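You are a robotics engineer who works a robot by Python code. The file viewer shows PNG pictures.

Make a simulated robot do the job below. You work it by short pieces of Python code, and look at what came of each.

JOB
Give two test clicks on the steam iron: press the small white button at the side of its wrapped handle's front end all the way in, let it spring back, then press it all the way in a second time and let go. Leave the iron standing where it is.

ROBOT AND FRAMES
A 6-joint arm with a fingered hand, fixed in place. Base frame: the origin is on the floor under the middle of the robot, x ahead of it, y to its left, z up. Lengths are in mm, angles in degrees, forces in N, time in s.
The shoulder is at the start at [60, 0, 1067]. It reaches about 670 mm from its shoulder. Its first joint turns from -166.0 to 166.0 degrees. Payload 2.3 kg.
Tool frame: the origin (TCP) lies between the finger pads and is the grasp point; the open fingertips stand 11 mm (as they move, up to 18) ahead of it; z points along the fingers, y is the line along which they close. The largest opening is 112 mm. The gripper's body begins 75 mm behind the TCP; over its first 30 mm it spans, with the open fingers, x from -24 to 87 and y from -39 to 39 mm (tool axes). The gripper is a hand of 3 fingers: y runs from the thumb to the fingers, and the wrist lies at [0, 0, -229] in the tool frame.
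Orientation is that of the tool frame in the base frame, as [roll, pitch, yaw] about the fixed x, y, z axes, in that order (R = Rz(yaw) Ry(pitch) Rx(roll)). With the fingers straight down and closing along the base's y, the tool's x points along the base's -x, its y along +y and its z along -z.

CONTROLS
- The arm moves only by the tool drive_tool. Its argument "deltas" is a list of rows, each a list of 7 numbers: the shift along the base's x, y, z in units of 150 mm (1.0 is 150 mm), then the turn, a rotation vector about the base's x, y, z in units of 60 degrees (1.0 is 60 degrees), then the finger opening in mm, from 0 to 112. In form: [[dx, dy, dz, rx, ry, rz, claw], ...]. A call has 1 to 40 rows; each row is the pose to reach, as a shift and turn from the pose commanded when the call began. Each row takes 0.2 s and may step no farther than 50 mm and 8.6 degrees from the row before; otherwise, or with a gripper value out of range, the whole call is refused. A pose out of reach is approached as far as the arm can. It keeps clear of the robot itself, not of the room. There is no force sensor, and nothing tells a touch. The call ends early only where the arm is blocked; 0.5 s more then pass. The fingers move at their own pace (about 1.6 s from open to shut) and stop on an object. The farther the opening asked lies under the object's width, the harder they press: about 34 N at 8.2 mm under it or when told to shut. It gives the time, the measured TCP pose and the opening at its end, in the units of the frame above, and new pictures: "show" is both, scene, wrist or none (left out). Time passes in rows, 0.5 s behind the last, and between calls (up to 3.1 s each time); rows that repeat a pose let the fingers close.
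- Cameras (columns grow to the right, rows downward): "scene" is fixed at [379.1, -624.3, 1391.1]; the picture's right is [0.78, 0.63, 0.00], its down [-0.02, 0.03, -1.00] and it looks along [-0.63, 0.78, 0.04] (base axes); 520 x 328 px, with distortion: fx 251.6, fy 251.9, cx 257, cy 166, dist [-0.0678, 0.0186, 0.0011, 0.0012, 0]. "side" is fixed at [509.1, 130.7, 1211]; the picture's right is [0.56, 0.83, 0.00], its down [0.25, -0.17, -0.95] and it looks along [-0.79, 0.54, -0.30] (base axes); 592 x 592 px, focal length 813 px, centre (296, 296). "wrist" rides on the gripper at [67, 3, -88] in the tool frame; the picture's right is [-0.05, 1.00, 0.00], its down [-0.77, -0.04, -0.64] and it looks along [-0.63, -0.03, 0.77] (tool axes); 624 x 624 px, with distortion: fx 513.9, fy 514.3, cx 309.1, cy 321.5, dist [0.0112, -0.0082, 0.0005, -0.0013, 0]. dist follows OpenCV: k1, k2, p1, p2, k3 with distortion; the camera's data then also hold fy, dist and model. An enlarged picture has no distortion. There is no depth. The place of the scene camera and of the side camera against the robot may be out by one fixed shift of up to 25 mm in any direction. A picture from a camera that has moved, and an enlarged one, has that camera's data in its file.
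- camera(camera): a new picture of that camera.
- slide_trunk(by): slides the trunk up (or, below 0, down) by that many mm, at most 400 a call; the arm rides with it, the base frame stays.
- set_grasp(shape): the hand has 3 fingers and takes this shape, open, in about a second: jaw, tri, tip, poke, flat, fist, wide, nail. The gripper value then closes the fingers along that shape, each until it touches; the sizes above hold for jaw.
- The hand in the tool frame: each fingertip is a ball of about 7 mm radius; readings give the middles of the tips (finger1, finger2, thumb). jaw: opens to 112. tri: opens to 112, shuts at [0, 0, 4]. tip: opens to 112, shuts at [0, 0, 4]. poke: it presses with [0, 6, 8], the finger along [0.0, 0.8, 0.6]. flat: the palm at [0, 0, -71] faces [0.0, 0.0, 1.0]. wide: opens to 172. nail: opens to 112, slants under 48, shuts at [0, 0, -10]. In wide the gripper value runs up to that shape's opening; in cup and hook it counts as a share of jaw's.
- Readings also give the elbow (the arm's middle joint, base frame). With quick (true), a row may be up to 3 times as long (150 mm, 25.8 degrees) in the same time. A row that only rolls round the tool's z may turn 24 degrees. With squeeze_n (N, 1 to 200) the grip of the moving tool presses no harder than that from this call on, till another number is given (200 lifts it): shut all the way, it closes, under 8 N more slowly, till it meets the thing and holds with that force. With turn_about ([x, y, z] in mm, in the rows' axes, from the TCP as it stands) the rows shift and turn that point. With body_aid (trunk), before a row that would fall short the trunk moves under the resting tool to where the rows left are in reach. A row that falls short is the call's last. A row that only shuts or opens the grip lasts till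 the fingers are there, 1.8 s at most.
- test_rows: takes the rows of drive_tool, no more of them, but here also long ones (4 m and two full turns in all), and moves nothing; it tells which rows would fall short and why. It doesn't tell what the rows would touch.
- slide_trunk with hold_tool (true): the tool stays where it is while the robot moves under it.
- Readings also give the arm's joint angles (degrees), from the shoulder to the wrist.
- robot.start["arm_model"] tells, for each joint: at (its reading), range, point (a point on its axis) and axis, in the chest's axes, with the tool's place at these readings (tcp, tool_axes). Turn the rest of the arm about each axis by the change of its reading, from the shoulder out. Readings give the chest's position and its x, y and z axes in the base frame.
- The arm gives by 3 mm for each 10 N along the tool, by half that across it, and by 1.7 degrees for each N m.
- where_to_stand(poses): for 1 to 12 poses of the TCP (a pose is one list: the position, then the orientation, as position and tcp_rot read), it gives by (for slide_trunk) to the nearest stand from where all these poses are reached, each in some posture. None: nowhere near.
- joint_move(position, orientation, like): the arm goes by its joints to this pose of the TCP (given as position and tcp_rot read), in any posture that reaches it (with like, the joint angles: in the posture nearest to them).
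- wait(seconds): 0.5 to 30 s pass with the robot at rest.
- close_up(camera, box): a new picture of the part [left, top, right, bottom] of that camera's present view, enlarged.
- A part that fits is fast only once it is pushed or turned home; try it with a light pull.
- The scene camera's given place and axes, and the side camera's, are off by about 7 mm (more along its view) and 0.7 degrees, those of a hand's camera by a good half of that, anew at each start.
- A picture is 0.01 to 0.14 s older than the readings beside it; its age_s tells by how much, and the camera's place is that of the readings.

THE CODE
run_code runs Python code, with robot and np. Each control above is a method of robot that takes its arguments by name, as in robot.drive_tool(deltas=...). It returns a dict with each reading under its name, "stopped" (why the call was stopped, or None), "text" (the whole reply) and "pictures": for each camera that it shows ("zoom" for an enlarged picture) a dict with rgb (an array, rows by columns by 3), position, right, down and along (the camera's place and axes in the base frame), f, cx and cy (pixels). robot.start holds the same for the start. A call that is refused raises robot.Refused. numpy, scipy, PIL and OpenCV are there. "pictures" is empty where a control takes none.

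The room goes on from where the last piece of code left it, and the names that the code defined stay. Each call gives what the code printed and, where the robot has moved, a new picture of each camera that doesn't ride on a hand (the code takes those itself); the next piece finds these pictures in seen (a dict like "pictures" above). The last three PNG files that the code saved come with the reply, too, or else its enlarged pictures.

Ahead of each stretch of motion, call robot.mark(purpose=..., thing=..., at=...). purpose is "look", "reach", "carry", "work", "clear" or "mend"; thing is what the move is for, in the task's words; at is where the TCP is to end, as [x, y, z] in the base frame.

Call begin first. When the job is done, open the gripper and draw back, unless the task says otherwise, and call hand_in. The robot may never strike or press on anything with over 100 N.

Request:
begin()

```text
The code runs in /workdir/runs/start0.
time: 0.0
position: [10.3, 344.9, 1105.0]
tcp_rot: [180.0, 0.0, 179.9]
width: 112.3
shape: jaw
fingertips: [[9.8, 62.2, 4.2], [-9.6, 61.9, 5.2], [0.2, -63.0, 4.5]]
joint angles: [-97.9, 33.8, 0.0, 38.2, -52.4, 138.0, -44.5]
elbow: [36.0, 150.3, 1239.9]
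trunk travel left (down, up): [-422.0, 168.0]
chest position: [-1.0, 3.1, 1068.4]
chest axes: [[1.0, 0.0, 0.0009], [0.0, 1.0, -0.0024], [-0.0009, 0.0024, 1.0]]
at 0 s; pictures: scene, side
```

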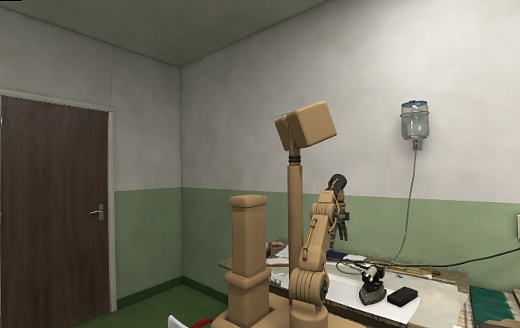

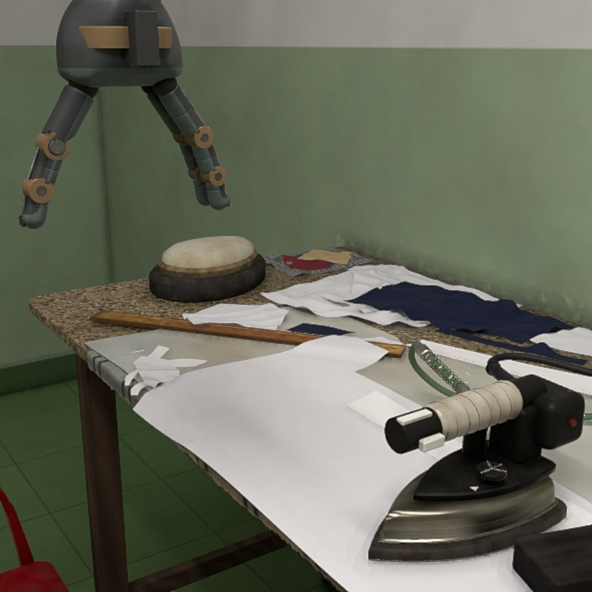

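```python
from PIL import Image
print(robot.start.keys())
print(robot.start['arm_model'])
z1=robot.close_up(camera='side',box=[360,340,592,572])
z2=robot.close_up(camera='side',box=[375,380,475,480])
z3=robot.close_up(camera='scene',box=[340,245,420,325])
for z in (z1,z2,z3):
    p=z['pictures']['zoom']; print({k:(v if k!='rgb' else v.shape) for k,v in p.items()})
```

```text
dict_keys(['stopped', 'text', 'time', 'position', 'tcp_rot', 'width', 'shape', 'fingertips', 'joint angles', 'elbow', 'trunk travel left (down, up)', 'chest position', 'chest axes', 'pictures', 'arm_model'])
{'at': [-97.85, 33.82, 0.0, 38.19, -52.41, 137.96, -44.51], 'range': [[-164.0, 164.0], [-84.0, 118.0], [0.0, 0.0], [2.0, 147.0], [-164.0, 164.0], [-164.0, 164.0], [-172.0, 172.0]], 'point': [[60.9, -2.2, -141.2], [61.0, -2.6, 0.0], [55.8, 35.1, 57.1], [40.4, 147.9, 173.8], [32.9, 202.2, 223.3], [14.3, 337.5, 268.0], [14.1, 337.8, 198.0]], 'axis': [[-0.0009, 0.0024, -1.0], [-0.9906, -0.1367, 0.0006], [0.0, 0.0, 0.0], [-0.9906, -0.1367, 0.0006], [-0.1297, 0.9415, 0.3112], [-0.6178, 0.6101, -0.4961], [-0.0022, 0.0045, -1.0]], 'slides': [False, False, False, False, False, False, False], 'tcp': [13.8, 338.5, 39.3], 'tool_axes': [[-1.0, 0.0014, 0.0022], [0.0014, 1.0, 0.0044], [-0.0022, 0.0045, -1.0]]}
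{'position': array([ 509.1,  130.7, 1211. ]), 'right': array([0.5623, 0.8269, 0.    ]), 'down': array([ 0.2473, -0.1682, -0.9542]), 'along': array([-0.7891,  0.5366, -0.2991]), 'f': 2075.2, 'cx': -163.3, 'cy': -112.3, 'age_s': 0.063, 'rgb': (592, 592, 3)}
{'position': array([ 509.1,  130.7, 1211. ]), 'right': array([0.5623, 0.8269, 0.    ]), 'down': array([ 0.2473, -0.1682, -0.9542]), 'along': array([-0.7891,  0.5366, -0.2991]), 'f': 4814.5, 'cx': -467.7, 'cy': -497.3, 'age_s': 0.063, 'rgb': (592, 592, 3)}
{'position': array([ 379.1, -624.3, 1391.1]), 'right': array([0.7755, 0.6313, 0.    ]), 'down': array([-0.0225,  0.0277, -0.9994]), 'along': array([-0.6309,  0.775 ,  0.0357]), 'f': 959.8, 'cx': -224.5, 'cy': -304.6, 'age_s': 0.067, 'rgb': (327, 520, 3)}
at 0 s; pictures: 002_zoom.png, 003_zoom.png, 004_zoom.png
```

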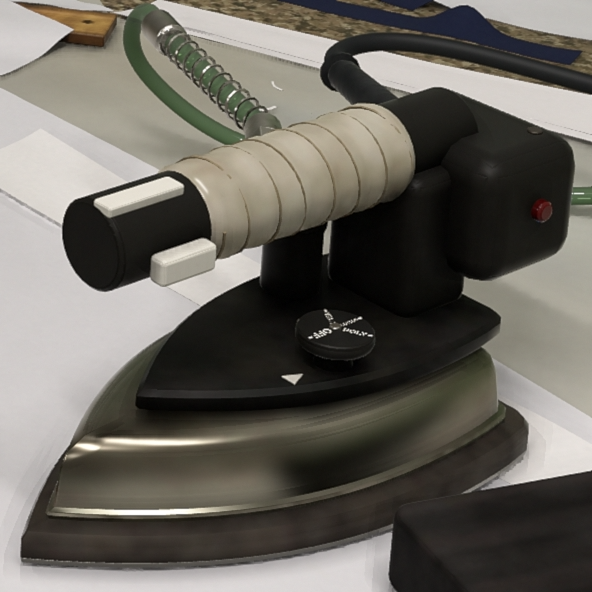

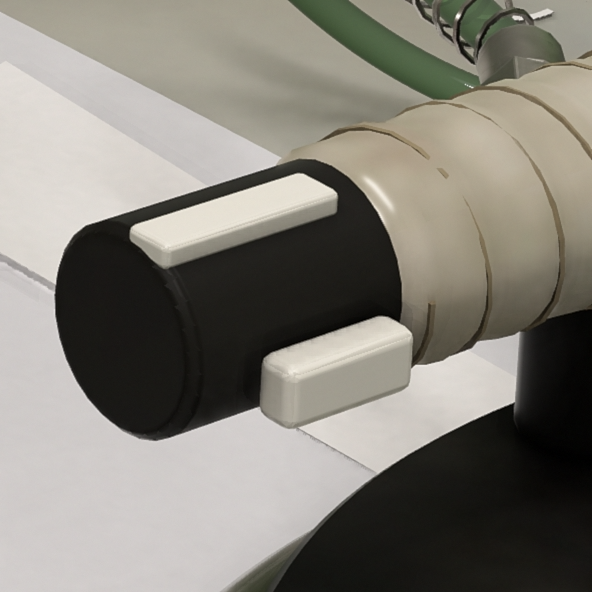

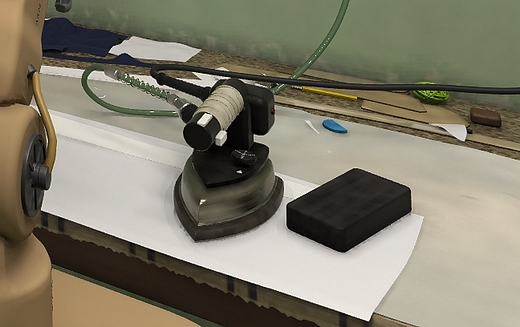

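```python
def save(p,name,s=1):
    im=Image.fromarray(p['rgb'])
    if s!=1: im=im.resize((int(im.width*s),int(im.height*s)),Image.LANCZOS)
    im.save(name)
def info(p): print({k:(v if k!='rgb' else v.shape) for k,v in p.items()})
sideA=z1['pictures']['zoom']; sideB=z2['pictures']['zoom']; scA=z3['pictures']['zoom']
z4=robot.close_up(camera='scene',box=[352,262,392,302])
scB=z4['pictures']['zoom']; info(scB)
w=robot.camera(camera='wrist'); w0=w['pictures']['wrist']; info(w0)
save(scB,'a.png',2); save(w0,'b.png')
print(w['text'])
```

```text
{'position': array([ 379.1, -624.3, 1391.1]), 'right': array([0.7755, 0.6313, 0.    ]), 'down': array([-0.0225,  0.0277, -0.9994]), 'along': array([-0.6309,  0.775 ,  0.0357]), 'f': 1927.5, 'cx': -643.6, 'cy': -747.0, 'age_s': 0.067, 'rgb': (327, 520, 3)}
{'position': array([ -57.4,  347.9, 1193.2]), 'right': array([0.049 , 0.9988, 0.0016]), 'down': array([ 0.7703, -0.0388,  0.6364]), 'along': array([ 0.6358, -0.03  , -0.7713]), 'f': 513.9, 'cx': 309.1, 'cy': 321.5, 'fy': 514.3, 'dist': array([ 0.0112, -0.0082,  0.0005, -0.0013,  0.    ]), 'model': 'radial', 'age_s': 0.067, 'rgb': (624, 624, 3)}
taken
at 0 s; pictures: a.png, b.png
```

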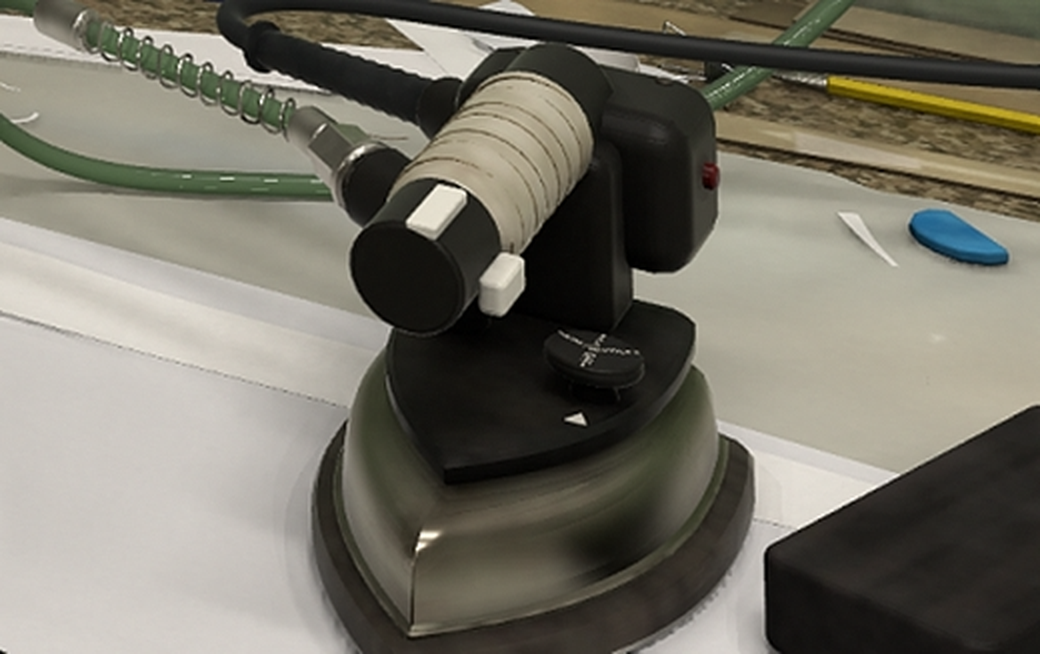

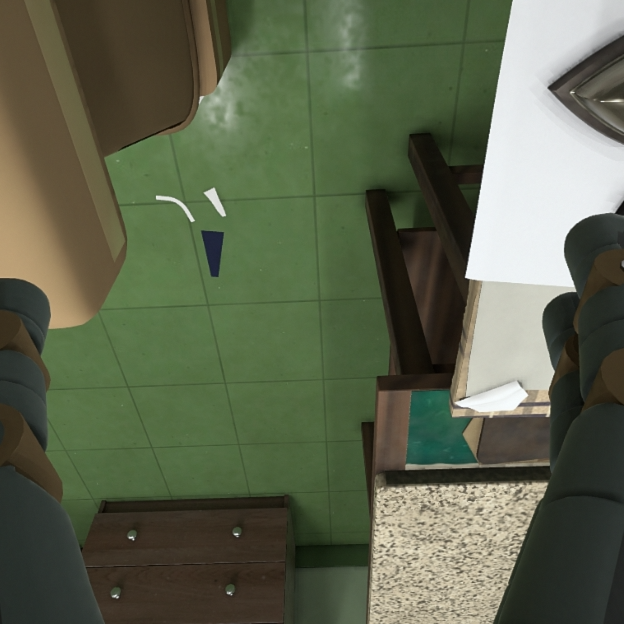

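```python
import cv2
def ray(p,u,v):
    if 'dist' in p:
        K=np.array([[p['f'],0,p['cx']],[0,p.get('fy',p['f']),p['cy']],[0,0,1]])
        x,y=cv2.undistortPoints(np.array([[[u,v]]],float),K,np.array(p['dist']))[0,0]
    else: x,y=(u-p['cx'])/p['f'],(v-p['cy'])/p['f']
    d=p['along']+x*p['right']+y*p['down']
    return np.array(p['position'],float),d/np.linalg.norm(d)
def tri(obs):
    A=np.zeros((3,3));b=np.zeros(3);rs=[ray(*o) for o in obs]
    for o,d in rs:
        M=np.eye(3)-np.outer(d,d);A+=M;b+=M@o
    X=np.linalg.solve(A,b)
    return X.round(1),[round(float(np.linalg.norm(np.cross(X-o,d))),1) for o,d in rs]
def proj(p,X):
    d=np.array(X,float)-p['position']
    c=np.array([d@p['right'],d@p['down'],d@p['along']])
    if 'dist' in p:
        K=np.array([[p['f'],0,p['cx']],[0,p.get('fy',p['f']),p['cy']],[0,0,1]])
        return cv2.projectPoints(c[None],np.zeros(3),np.zeros(3),K,np.array(p['dist']))[0][0,0]
    return np.array([p['cx']+p['f']*c[0]/c[2],p['cy']+p['f']*c[1]/c[2]])
print('btn face',tri([(sideB,353,385),(scB,512/2,284/2)]))
print('btn front top out',tri([(sideB,295,377),(scB,500/2,290/2)]))
print('btn rear top out',tri([(sideB,409,335),(scB,523/2,260/2)]))
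print('cap',tri([(sideB,120,332),(scB,406/2,277/2)]))
print('strip',tri([(sideB,235,210),(scB,437/2,206/2)]))
print('red',tri([(sideA,544,211),(scB,712/2,176/2)]))
print('dial',tri([(sideA,335,326),(scB,593/2,348/2)]))
print('tri',tri([(sideA,293,379),(scB,577/2,419/2)]))
print('plate tip',tri([(sideA,138,396),(scB,445/2,468/2)]))
print('chrome tip',tri([(sideA,48,515),(scB,411/2,636/2)]))
print('sole tip',tri([(sideA,22,560),(scA,196,241)]),tri([(sideA,22,560),(scA,196,241),(w0,549,88)]),tri([(sideA,22,560),(w0,549,88)]))
```

```text
btn face (array([ 78.8, 557.9, 912.8]), [14.1, 14.1])
btn front top out (array([ 77.6, 548.4, 915.1]), [13.0, 13.0])
btn rear top out (array([ 78.8, 568.3, 916.8]), [13.6, 13.6])
cap (array([ 55.8, 536.3, 916.5]), [13.4, 13.4])
strip (array([ 59.3, 553.5, 931.7]), [13.5, 13.5])
red (array([ 99.4, 706.8, 901.4]), [15.5, 15.5])
dial (array([ 85.6, 619.3, 876.2]), [14.2, 14.2])
tri (array([ 85.9, 600. , 862.6]), [14.1, 14.1])
plate tip (array([ 61.6, 553.8, 858.9]), [13.3, 13.3])
chrome tip (array([ 63. , 515.2, 828.3]), [12.7, 12.7])
sole tip (array([ 63.7, 504. , 816.4]), [12.8, 12.8]) (array([ 57.3, 512.1, 810.2]), [13.4, 13.0, 2.7]) (array([ 57.6, 515.2, 794.7]), [3.2, 3.2])
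at 0 s; pictures: none, as the robot has not moved
```

```python
from scipy.spatial.transform import Rotation as Rot
from PIL import ImageDraw
def pose(r): return np.array(r['position'],float),Rot.from_euler('xyz',r['tcp_rot'],degrees=True).as_matrix()
def tips(r):
    P,R=pose(r); return [P+R@np.array(t) for t in r['fingertips']]
def overlay(p,pts,name,rad=7,s=1):
    im=Image.fromarray(p['rgb']); im=im.resize((int(im.width*s),int(im.height*s)),Image.LANCZOS); d=ImageDraw.Draw(im)
    for X in pts:
        u,v=(proj(p,X)+.5)*s; rr=s*rad*p['f']/((X-p['position'])@p['along'])
        d.ellipse([u-rr,v-rr,u+rr,v+rr],outline=(255,0,0))
    im.save(name)
T=tips(robot.start); print(T)
a=robot.close_up(camera='side',box=[0,150,100,250])['pictures']['zoom']; overlay(a,T,'a.png')
b=robot.close_up(camera='side',box=[160,130,260,230])['pictures']['zoom']; overlay(b,T,'b.png')
c=robot.close_up(camera='scene',box=[310,205,370,255])['pictures']['zoom']; overlay(c,T,'c.png',s=2)
for p in (a,b,c): print([proj(p,t).round(1) for t in T])
cal0=(a,b,c,T)
```

```text
[array([6.08574351e-01, 4.07117009e+02, 1.10080000e+03]), array([  20.0080212 ,  406.78315057, 1099.8       ]), array([   9.99004462,  281.90044502, 1100.5       ])]
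[array([1278.3,  309.8]), array([1355.8,  344.3]), array([277.5, 452.8])]
[array([331.1, 428.2]), array([408.6, 462.7]), array([-669.7,  571.2])]
[array([281.7, 260.9]), array([312. , 268.1]), array([219.5, 311.9])]
at 0 s; pictures: a.png, b.png, c.png
```

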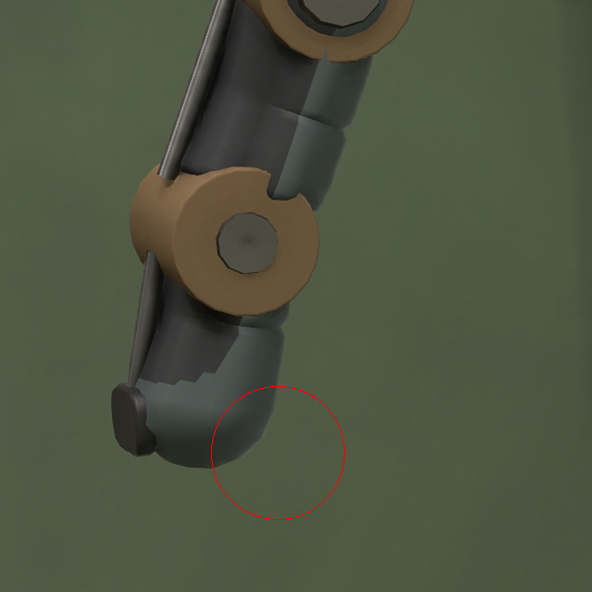

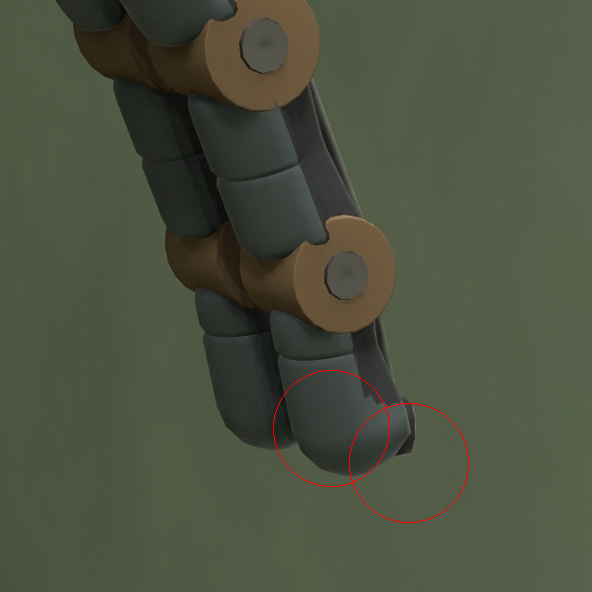

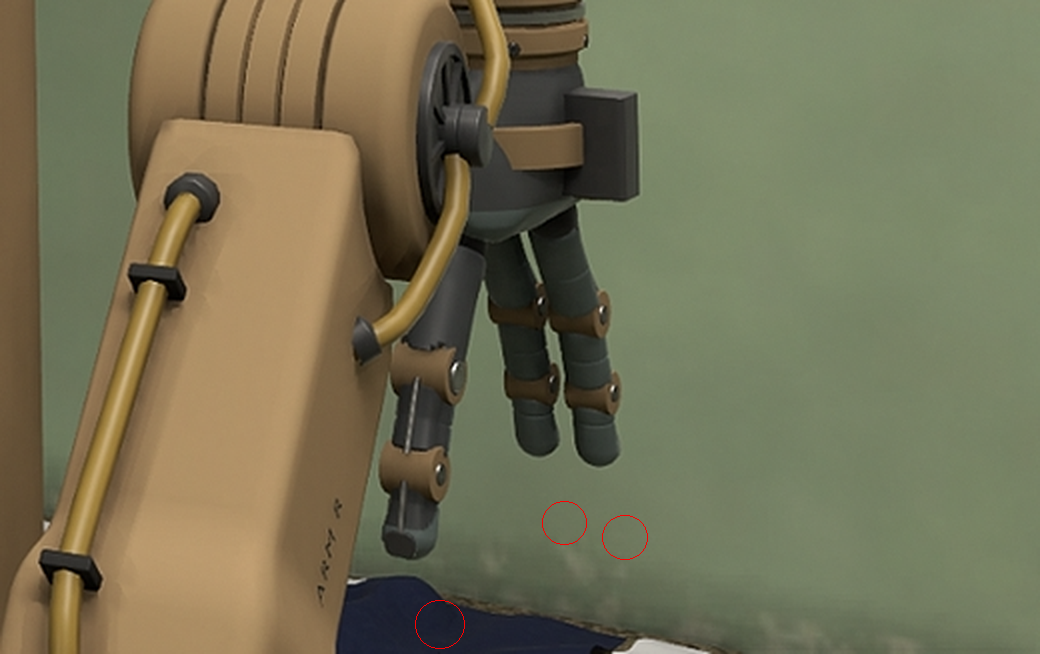

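```python
def shift_from(obs):
    A=np.zeros((3,3));b=np.zeros(3)
    for p,u,v,X in obs:
        o,d=ray(p,u,v);M=np.eye(3)-np.outer(d,d);A+=M;b+=M@(X-o)
    return np.linalg.solve(A+0.02*np.eye(3),b)
a,b,c,T=cal0
dS=shift_from([(a,213,402,T[2]),(b,270,391,T[0]),(b,346,416,T[1])])
dC=shift_from([(c,411/2,533/2,T[2]),(c,537/2,434/2,T[0]),(c,597/2,443/2,T[1])])
print(dS,dC)
def sh(p,d): q=dict(p); q['position']=p['position']+d; return q
SA,SB,CA,CB=sh(sideA,dS),sh(sideB,dS),sh(scA,dC),sh(scB,dC)
print('btn face',tri([(SB,353,385),(CB,512/2,284/2)]))
print('btn front top out',tri([(SB,295,377),(CB,500/2,290/2)]))
print('btn rear top out',tri([(SB,409,335),(CB,523/2,260/2)]))
print('cap',tri([(SB,120,332),(CB,406/2,277/2)]))
print('strip',tri([(SB,235,210),(CB,437/2,206/2)]))
print('red',tri([(SA,544,211),(CB,712/2,176/2)]))
print('dial',tri([(SA,335,326),(CB,593/2,348/2)]))
print('plate tip',tri([(SA,138,396),(CB,445/2,468/2)]))
print('sole tip',tri([(SA,22,560),(CA,196,241)]),tri([(SA,22,560),(CA,196,241),(w0,549,88)]),tri([(SA,22,560),(w0,549,88)]))
cur=robot.start
def Rdown(yawdeg):
    return Rot.from_euler('z',yawdeg,degrees=True).as_matrix()@np.array([[0,-1,0],[-1,0,0],[0,0,-1.]]).T
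def rows_to(P0,R0,way,step=40,rstep=7,ease=True):
    rows=[];Pp,Rp,gp=P0,R0,way[0][3] if len(way[0])>3 else None
    for wpt in way:
        P1,R1,g=np.array(wpt[0],float),wpt[1],wpt[2]
        rv=Rot.from_matrix(R1@Rp.T).as_rotvec()
        n=int(max(1,np.ceil(np.linalg.norm(P1-Pp)/step),np.ceil(np.degrees(np.linalg.norm(rv))/rstep)))
        for i in range(1,n+1):
            s=i/n; P=Pp+(P1-Pp)*s; R=Rot.from_rotvec(rv*s).as_matrix()@Rp
            rows.append(list((P-P0)/150)+list(np.degrees(Rot.from_matrix(R@R0.T).as_rotvec())/60)+[g])
        Pp,Rp=P1,R1
    return [[float(x) for x in r] for r in rows]
P0,R0=pose(cur)
print(Rdown(0),Rot.from_matrix(Rdown(0)).as_euler('xyz',degrees=True))
rows=rows_to(P0,R0,[([68,560,975],Rdown(0),70),([68,560,900],Rdown(0),70)])
print(robot.test_rows(deltas=rows)['text'])
print(robot.where_to_stand(poses=[[68,560,975,180,0,-90],[68,560,900,180,0,-90]])['text'])
```

```text
[ 6.22671663  4.61122856 -4.64140976] [  8.43140928  -0.88145704 -25.89398662]
btn face (array([ 80.7, 568.6, 892.7]), [3.6, 3.6])
btn front top out (array([ 79.6, 558.6, 895.1]), [2.5, 2.5])
btn rear top out (array([ 80.9, 578.8, 896.8]), [3.0, 3.0])
cap (array([ 58. , 545.6, 896.9]), [2.8, 2.8])
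strip (array([ 61.9, 562.7, 912.6]), [2.8, 2.8])
red (array([101.1, 720.9, 880.5]), [5.0, 5.0])
dial (array([ 86.7, 632.5, 854.6]), [3.8, 3.8])
plate tip (array([ 62.6, 565.4, 837.3]), [3.1, 3.1])
sole tip (array([ 64. , 515.6, 793.5]), [2.9, 2.9]) (array([ 61.1, 519.8, 790.6]), [3.5, 3.1, 1.1]) (array([ 60.7, 520.5, 786.8]), [1.4, 1.4])
[[ 0. -1.  0.]
 [-1.  0.  0.]
 [ 0.  0. -1.]] [180.   0. -90.]
would fall short: row 2, 3, 4, 5, 6, 7, 8, 9, 10, 11, 12, 13, 14, 15 (row 2: the arm is stretched; short by 10.0 mm and 4.0 degrees; no clear posture reaches the last pose from here; with body_aid the robot looks for a place from which the rows are in reach)
fingertips at the last pose, as now bent (base frame): [[8.0, 547.0, 895.0], [8.0, 567.0, 895.0], [133.0, 557.0, 896.0]]
by: None
at 0 s; pictures: scene, side
```

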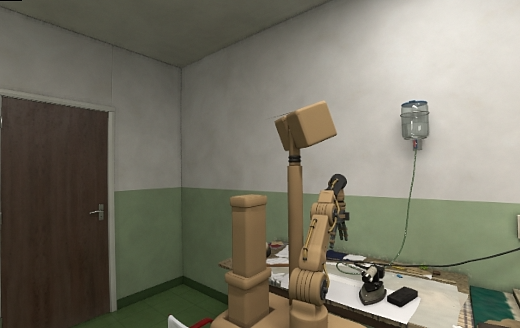

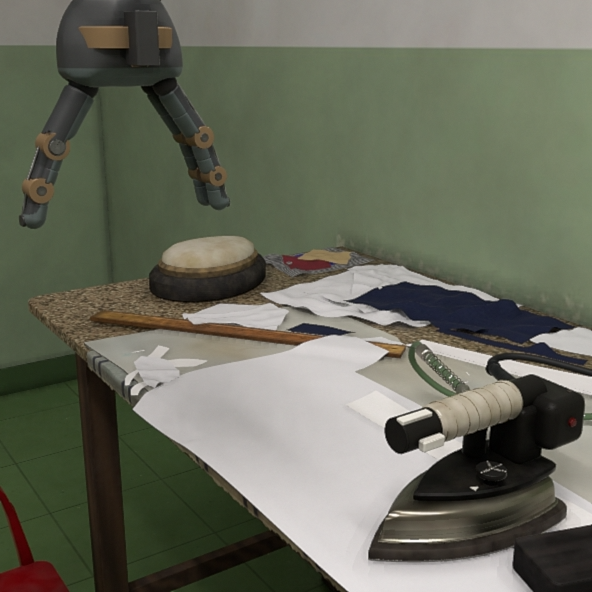

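```python
def Rt(tilt,yaw=0):
    return Rot.from_euler('z',yaw,degrees=True).as_matrix()@Rot.from_euler('x',tilt,degrees=True).as_matrix()@Rdown(0)
G=np.array([62,566,896.])
for t in (30,35,40,45,50,55,60):
    R=Rt(t); pre=G-R[:,2]*70
    rows=rows_to(P0,R0,[(pre,R,70),(G,R,70)])
    e=Rot.from_matrix(R).as_euler('xyz',degrees=True)
    print(t,R[:,2].round(2),e.round(1),robot.test_rows(deltas=rows)['text'].split('\n')[0])
    print('   ',robot.where_to_stand(poses=[list(map(float,pre))+list(map(float,e)),list(map(float,G))+list(map(float,e))])['text'])
```

```text
30 [ 0.    0.5  -0.87] [180.  30. -90.] would fall short: row 16 (row 16: the arm is stretched; short by 13.0 mm and 0.0 degrees; no clear posture reaches the last pose from here; it does with the tool turned by [15.0, 0.0, 0.0] degrees about the base axes; with body_aid the robot looks for a place from which the rows are in reach)
    by: None
35 [ 0.    0.57 -0.82] [180.  35. -90.] every row is in reach
    by: None
40 [ 0.    0.64 -0.77] [180.  40. -90.] every row is in reach
    by: 0.0
45 [ 0.    0.71 -0.71] [180.  45. -90.] every row is in reach
    by: 0.0
50 [ 0.    0.77 -0.64] [180.  50. -90.] would fall short: row 14, 15, 16 (row 14: the arm can't take that pose from this posture; short by 4.0 mm and 2.0 degrees; another posture of the arm reaches the last pose; with body_aid the robot looks for a place from which the rows are in reach)
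    by: 0.0
55 [ 0.    0.82 -0.57] [180.  55. -90.] would fall short: row 15, 16, 17 (row 15: joint 4 at its end (1 is at the shoulder); short by 17.0 mm and 7.0 degrees; another posture of the arm reaches the last pose; with body_aid the robot looks for a place from which the rows are in reach)
    by: 0.0
60 [ 0.    0.87 -0.5 ] [180.  60. -90.] would fall short: row 14, 15, 16, 17 (row 14: joint 4 at its end (1 is at the shoulder); short by 8.0 mm and 4.0 degrees; another posture of the arm reaches the last pose; with body_aid the robot looks for a place from which the rows are in reach)
    by: 0.0
at 0 s; pictures: scene, side
```

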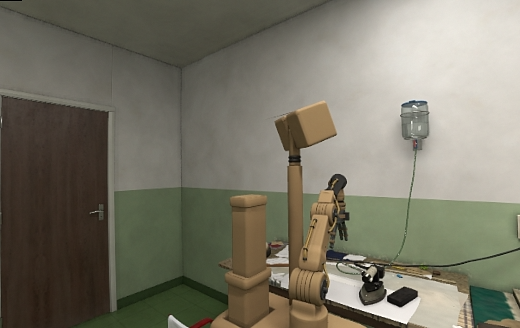

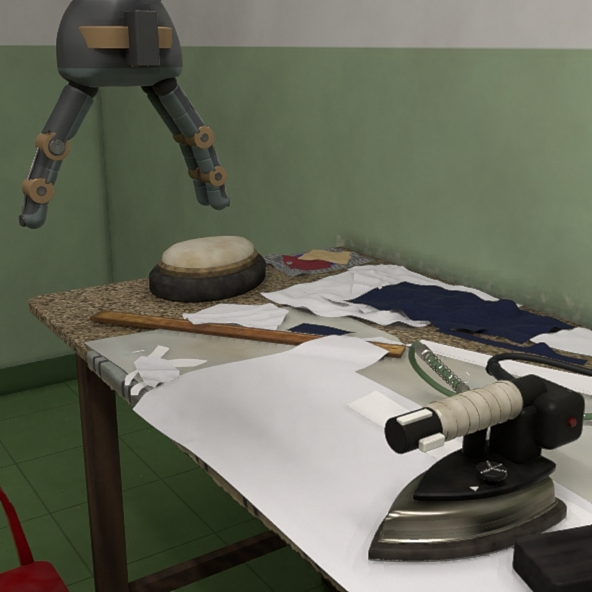

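```python
def smooth_rows(P0,R0,P1,R1,g0,g1,n):
    rv=Rot.from_matrix(R1@R0.T).as_rotvec(); rows=[]
    for i in range(1,n+1):
        t=i/n; s=0.5*t+0.5*(3*t*t-2*t**3)
        rows.append([float(x) for x in list((np.array(P1)-P0)*s/150)+list(np.degrees(rv*s)/60)+[g0+(g1-g0)*s]])
    return rows
Rg=Rt(41); pre=G-Rg[:,2]*70
rows=smooth_rows(P0,R0,pre,Rg,112,70,16)
t=robot.test_rows(deltas=rows)['text']; print(t)
if t.startswith('every'):
    robot.mark(purpose='reach',thing="small white button on the steam iron's handle",at=[float(x) for x in pre])
    r1=robot.drive_tool(deltas=rows,show='wrist'); print(r1['text'])
    cmdP,cmdR=pre.copy(),Rg.copy()
    w1=robot.camera(camera='wrist')['pictures']['wrist']; info(w1); save(w1,'a.png')
```

```text
every row is in reach
fingertips at the last pose, as now bent (base frame): [[2.0, 513.0, 938.0], [2.0, 528.0, 951.0], [127.0, 520.0, 946.0]]
time: 4.2
position: [64.5, 517.8, 949.5]
tcp_rot: [179.8, 40.8, -90.4]
width: 69.4
shape: jaw
fingertips: [[10.2, 41.9, 4.0], [-9.9, 41.8, 3.7], [0.5, -42.2, 4.5]]
joint angles: [-89.2, 41.5, 0.0, 83.2, -1.9, 16.5, -96.7]
elbow: [61.6, 174.9, 1221.1]
joints allow a turn about the tool's z of: [270.0, -70.0]
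trunk travel left (down, up): [-422.0, 168.0]
chest position: [-0.9, 3.3, 1068.4]
chest axes: [[1.0, 0.0, 0.0009], [0.0, 1.0, -0.0026], [-0.0009, 0.0026, 1.0]]
{'position': array([ 61.2, 408.7, 972.3]), 'right': array([-0.9987,  0.0393,  0.0325]), 'down': array([0.0386, 0.1681, 0.985 ]), 'along': array([ 0.0332,  0.985 , -0.1694]), 'f': 513.9, 'cx': 309.1, 'cy': 321.5, 'fy': 514.3, 'dist': array([ 0.0112, -0.0082,  0.0005, -0.0013,  0.    ]), 'model': 'radial', 'age_s': 0.083, 'rgb': (624, 624, 3)}
at 4 s; pictures: scene, side, a.png
```

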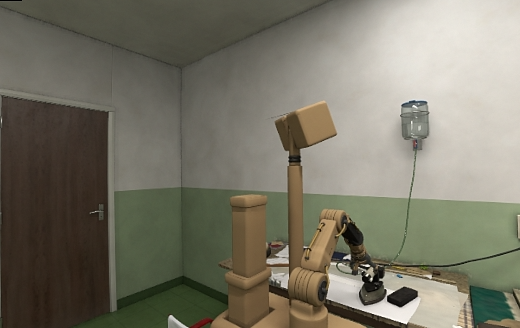

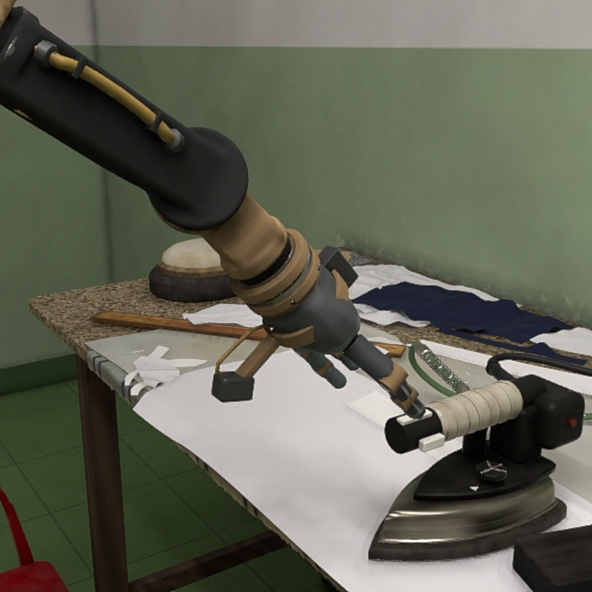

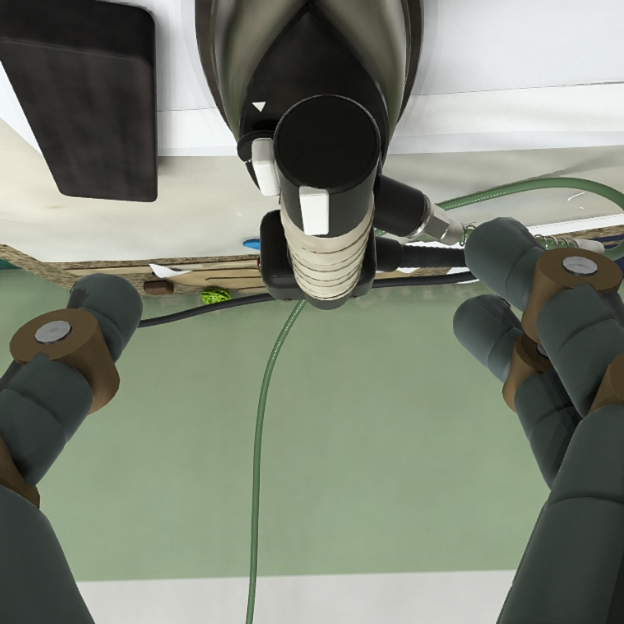

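```python
r1b=robot.camera(camera='wrist'); print(r1b.keys())
wz=robot.close_up(camera='wrist',box=[230,80,410,260])['pictures']['zoom']; info(wz); save(wz,'a.png',1.5)
T1=tips(r1); print(T1)
overlay(w1,T1,'b.png',s=1.5)
s1=robot.close_up(camera='side',box=[315,340,455,480])['pictures']['zoom']; overlay(sh(s1,dS),T1,'c.png',s=1.5)
print([proj(sh(s1,dS),t)*1.5 for t in T1],[proj(w1,t)*1.5 for t in T1])
```

```text
dict_keys(['stopped', 'text', 'taken', 'pictures'])
{'position': array([ 61.2, 408.7, 972.3]), 'right': array([-0.9987,  0.0393,  0.0325]), 'down': array([0.0386, 0.1681, 0.985 ]), 'along': array([ 0.0332,  0.985 , -0.1694]), 'f': 1782.0, 'cx': 273.9, 'cy': 836.3, 'age_s': 0.083, 'rgb': (624, 624, 3)}
[array([ 22.55098882, 512.88948604, 939.91786487]), array([ 22.7568901 , 527.90821831, 953.2784519 ]), array([106.70156407, 520.16356721, 945.65532317])]
[array([149.56621345, 250.13994319]), array([243.78957521, 130.74938196]), array([631.41191916, 426.08131602])] [array([764.10785337, 367.62362497]), array([737.82163715, 481.12713215]), array([183.8265056 , 443.90408424])]
at 4 s; pictures: a.png, b.png, c.png
```

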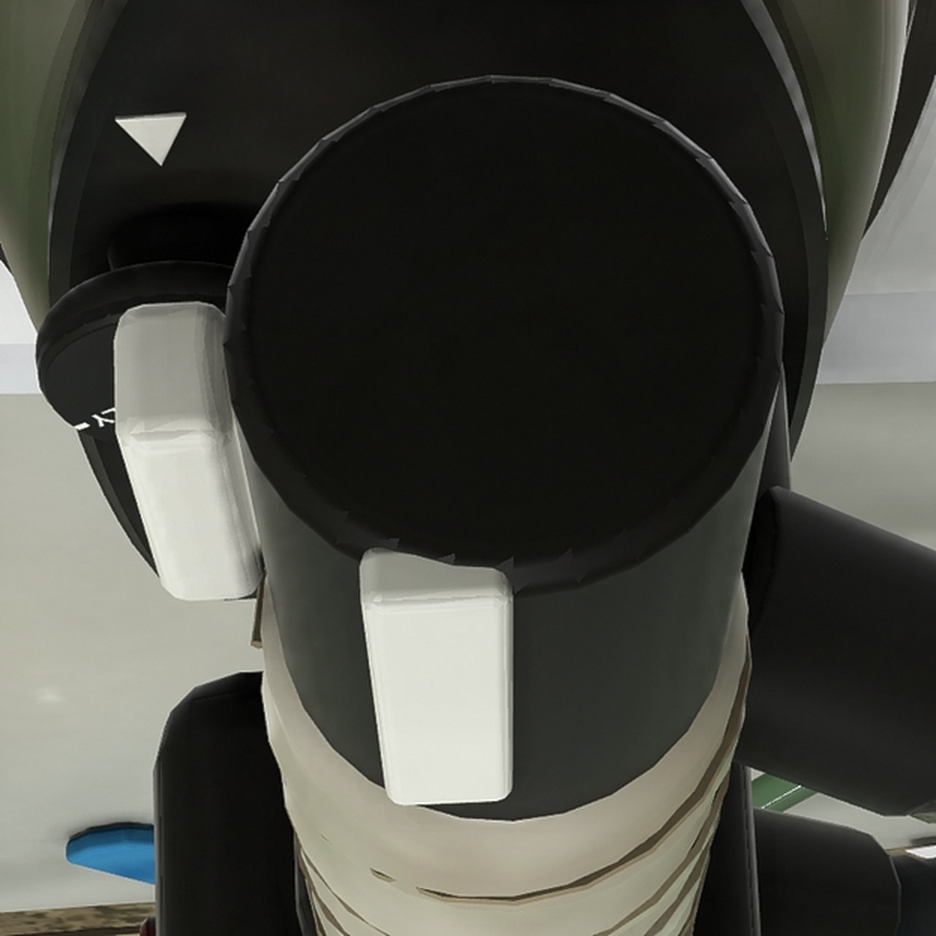

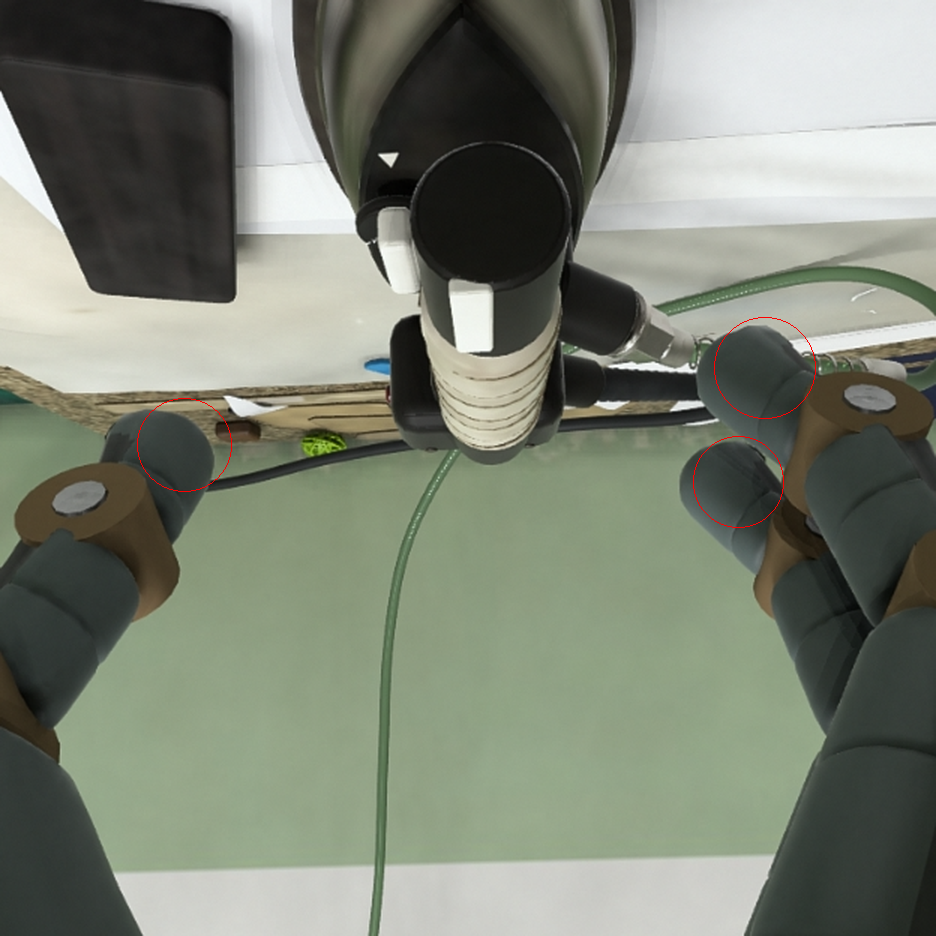

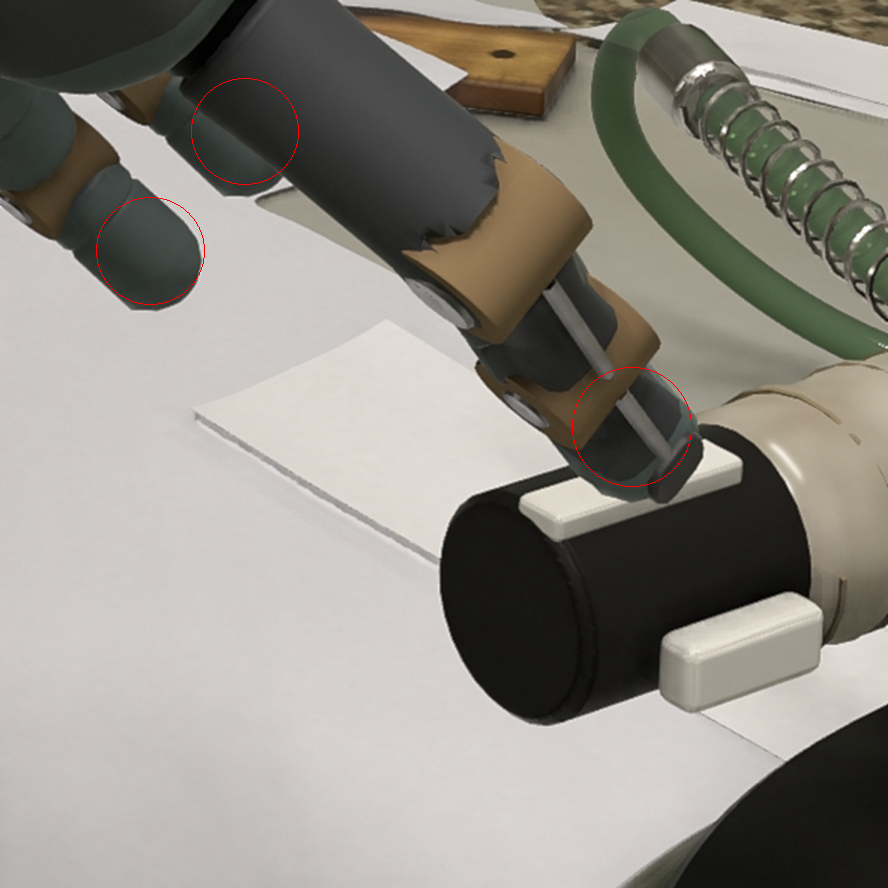

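```python
def camR(p): return np.array([p['right'],p['down'],p['along']]).T
Rc=R0.T@camR(w0); tc=R0.T@(w0['position']-P0); print(tc)
def tcp_from(p):
    R=camR(p)@Rc.T; return p['position']-R@tc,R
Pn,Rn=tcp_from(w1); print(Pn,Rot.from_matrix(Rn).as_euler('xyz',degrees=True), 'cmd',cmdP)
T1=[Pn+Rn@np.array(t) for t in r1['fingertips']]; print(T1)
for nm,box in (('a',[50,255,170,375]),('b',[440,205,560,385])):
    q=robot.close_up(camera='wrist',box=box)['pictures']['zoom']; overlay(q,T1,nm+'.png',s=1.5); print([(proj(q,t)*1.5).round() for t in T1]); globals()['q'+nm]=q
overlay(sh(s1,dS),T1,'c.png',s=1.5);print([(proj(sh(s1,dS),t)*1.5).round() for t in T1])
```

```text
[ 67.70513287   2.8818367  -88.2       ]
[ 64.56186262 517.55228272 949.66814739] [179.96797796  40.74373053 -90.27850532] cmd [ 62.         520.07586797 948.82967062]
[array([ 22.63558361, 512.62348326, 940.00047128]), array([ 22.80817889, 527.65638177, 953.34563079]), array([106.7715117 , 519.92052308, 945.91320821])]
[array([3585.,  -78.]), array([3448.,  513.]), array([558., 326.])]
[array([517., 208.]), array([427., 602.]), array([-1499.,   478.])]
[array([148., 250.]), array([243., 131.]), array([630., 425.])]
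at 4 s; pictures: a.png, b.png, c.png
```

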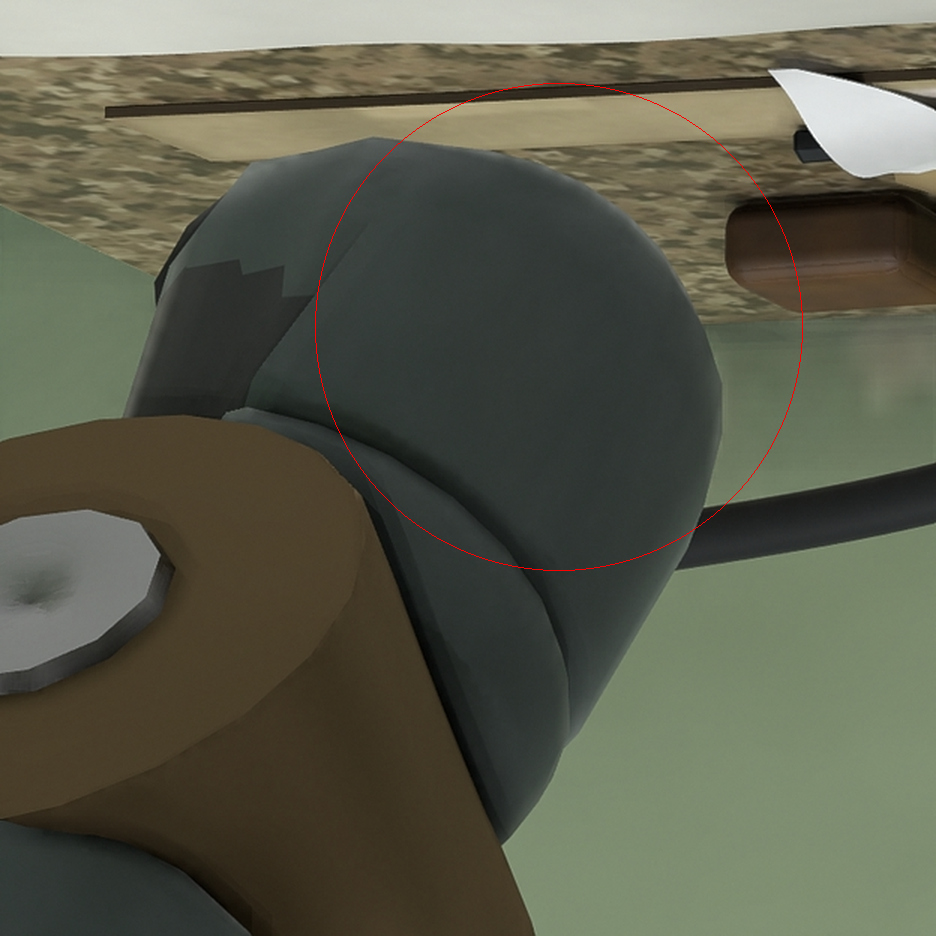

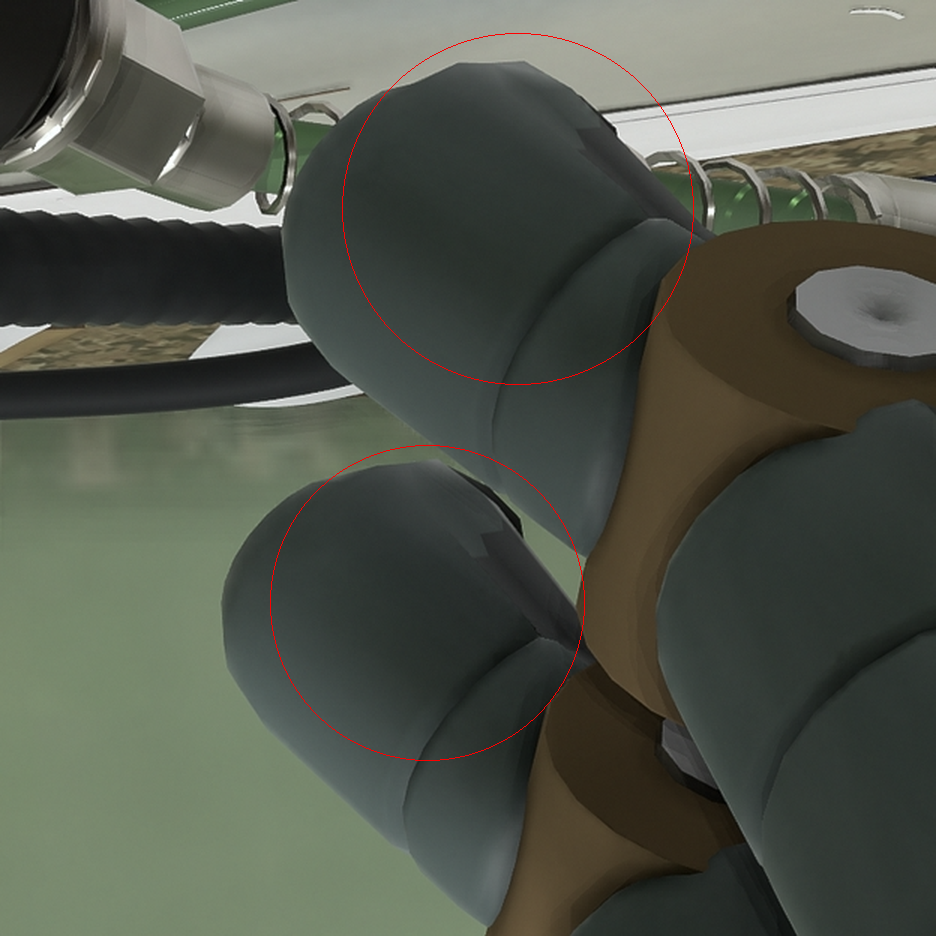

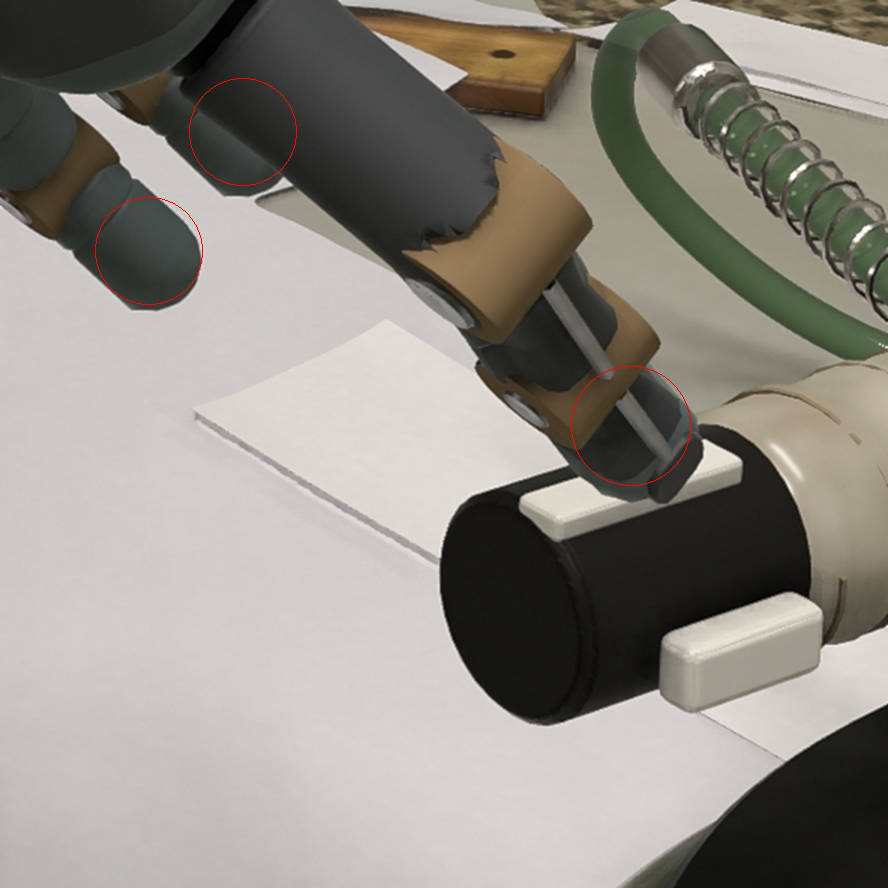

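```python
dW=shift_from([(qa,455/1.5,400/1.5,T1[2]),(qb,462/1.5,240/1.5,T1[0]),(qb,382/1.5,620/1.5,T1[1])]); print(dW, Rn.T@dW)
dWt=Rn.T@dW
s1c=sh(s1,dS)
dS2=dS+shift_from([(s1c,145/1.5,256/1.5,T1[0]),(s1c,238/1.5,140/1.5,T1[1]),(s1c,630/1.5,432/1.5,T1[2])]); print(dS2)
SA,SB=sh(sideA,dS2),sh(sideB,dS2); WZ=sh(wz,dW); W1=sh(w1,dW)
k=1/1.5
for nm,o in dict(
 btn_front_top_out=[(SB,293,378),(WZ,126*k,440*k)],
 btn_rear_top_out=[(SB,408,335),(WZ,165*k,594*k)],
 btn_front_bot_out=[(SB,293,426),(WZ,120*k,314*k)],
 btn_front_top_in=[(SB,265,358),(WZ,222*k,436*k)],
 cap=[(SB,121,332),(WZ,505*k,322*k)],
 strip_front_px=[(SB,165,251),(WZ,366*k,603*k)],
 strip_front_mx=[(SB,133,228),(WZ,510*k,600*k)],
 strip_rear_px=[(SB,336,195),(WZ,390*k,800*k)],
 strip_rear_mx=[(SB,303,174),(WZ,509*k,797*k)],
 triangle=[(SA,293,379),(WZ,154*k,133*k)],
 platetip=[(SA,138,396),(W1,463*k,20*k)],
 red=[(SA,544,211),(W1,388*k,397*k)],
).items(): print(nm,tri(o))
```

```text
[-2.49423001  0.87594558 -1.5154507 ] [0.33446379 2.49744712 1.71318621]
[ 5.76349228  5.42973319 -4.01360581]
btn_front_top_out (array([ 79.5, 559.4, 893.7]), [0.7, 0.7])
btn_rear_top_out (array([ 79.9, 580.6, 894.4]), [0.7, 0.7])
btn_front_bot_out (array([ 79.6, 559.6, 885.9]), [0.3, 0.3])
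btn_front_top_in (array([ 73.6, 559.4, 894. ]), [0.5, 0.5])
cap (array([ 56.5, 548. , 893.9]), [0.4, 0.4])
strip_front_px (array([ 64.8, 548. , 910. ]), [0.6, 0.6])
strip_front_mx (array([ 56.8, 549. , 909.9]), [0.5, 0.5])
strip_rear_px (array([ 65. , 579.7, 910.1]), [0.6, 0.6])
strip_rear_mx (array([ 57.1, 580.8, 910. ]), [0.6, 0.6])
triangle (array([ 84.7, 617.6, 835.8]), [1.0, 1.0])
platetip (array([ 60.6, 568.8, 833.4]), [0.7, 0.7])
red (array([100.6, 723. , 877.3]), [1.9, 1.9])
at 4 s; pictures: none, as the robot has not moved
```

```python
ball=np.array([59.0,570.5,889.7])
Gt=ball-Rn@np.array([0.3,0,4.3]); print(Gt)
rows=smooth_rows(Pn,Rn,Gt,Rn,70,56,6)
t=robot.test_rows(deltas=rows)['text']; print(t)
def look(r,tag=''):
    w=robot.camera(camera='wrist')['pictures']['wrist']
    P,R=tcp_from(w); print('tcp',P.round(1),Rot.from_matrix(R).as_euler('xyz',degrees=True).round(1))
    T=[P+R@np.array(t) for t in r['fingertips']]; print('tips',np.round(T,1))
    wz=robot.close_up(camera='wrist',box=[120,170,520,570])['pictures']['zoom']
    sz=robot.close_up(camera='side',box=[375,380,475,480])['pictures']['zoom']
    save(wz,'a.png',1.5); save(sz,'b.png',1.5)
    return dict(w=w,wz=wz,sz=sz,P=P,R=R,T=T)
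if t.startswith('every'):
    robot.mark(purpose='reach',thing="small white button on the steam iron's handle",at=[float(x) for x in Gt])
    r2=robot.drive_tool(deltas=rows); print(r2['text'])
    L2=look(r2)
```

```text
[ 58.98974318 567.92073907 893.15331625]
every row is in reach
fingertips at the last pose, as now bent (base frame): [[17.0, 563.0, 883.0], [17.0, 578.0, 896.0], [101.0, 570.0, 889.0]]
time: 5.8
position: [58.7, 567.3, 892.2]
tcp_rot: [179.8, 40.7, -90.4]
width: 55.4
shape: jaw
fingertips: [[9.8, 34.1, 3.8], [-9.6, 34.7, 3.1], [-0.3, -36.0, 2.5]]
joint angles: [-90.0, 62.6, 0.0, 57.5, -5.5, 22.0, -95.3]
elbow: [60.1, 215.4, 1144.2]
joints allow a turn about the tool's z of: [270.0, -80.0]
trunk travel left (down, up): [-422.0, 168.0]
chest position: [-1.0, 3.6, 1068.4]
chest axes: [[1.0, 0.0, 0.0009], [0.0, 1.0, -0.0029], [-0.0009, 0.0029, 1.0]]
tcp [ 59.2 567.4 892.4] [179.9  40.7 -90.2]
tips [[ 25.1 562.5 883.2]
 [ 24.5 576.8 896.3]
 [ 95.2 569.2 890.7]]
at 6 s; pictures: scene, side, a.png, b.png
```

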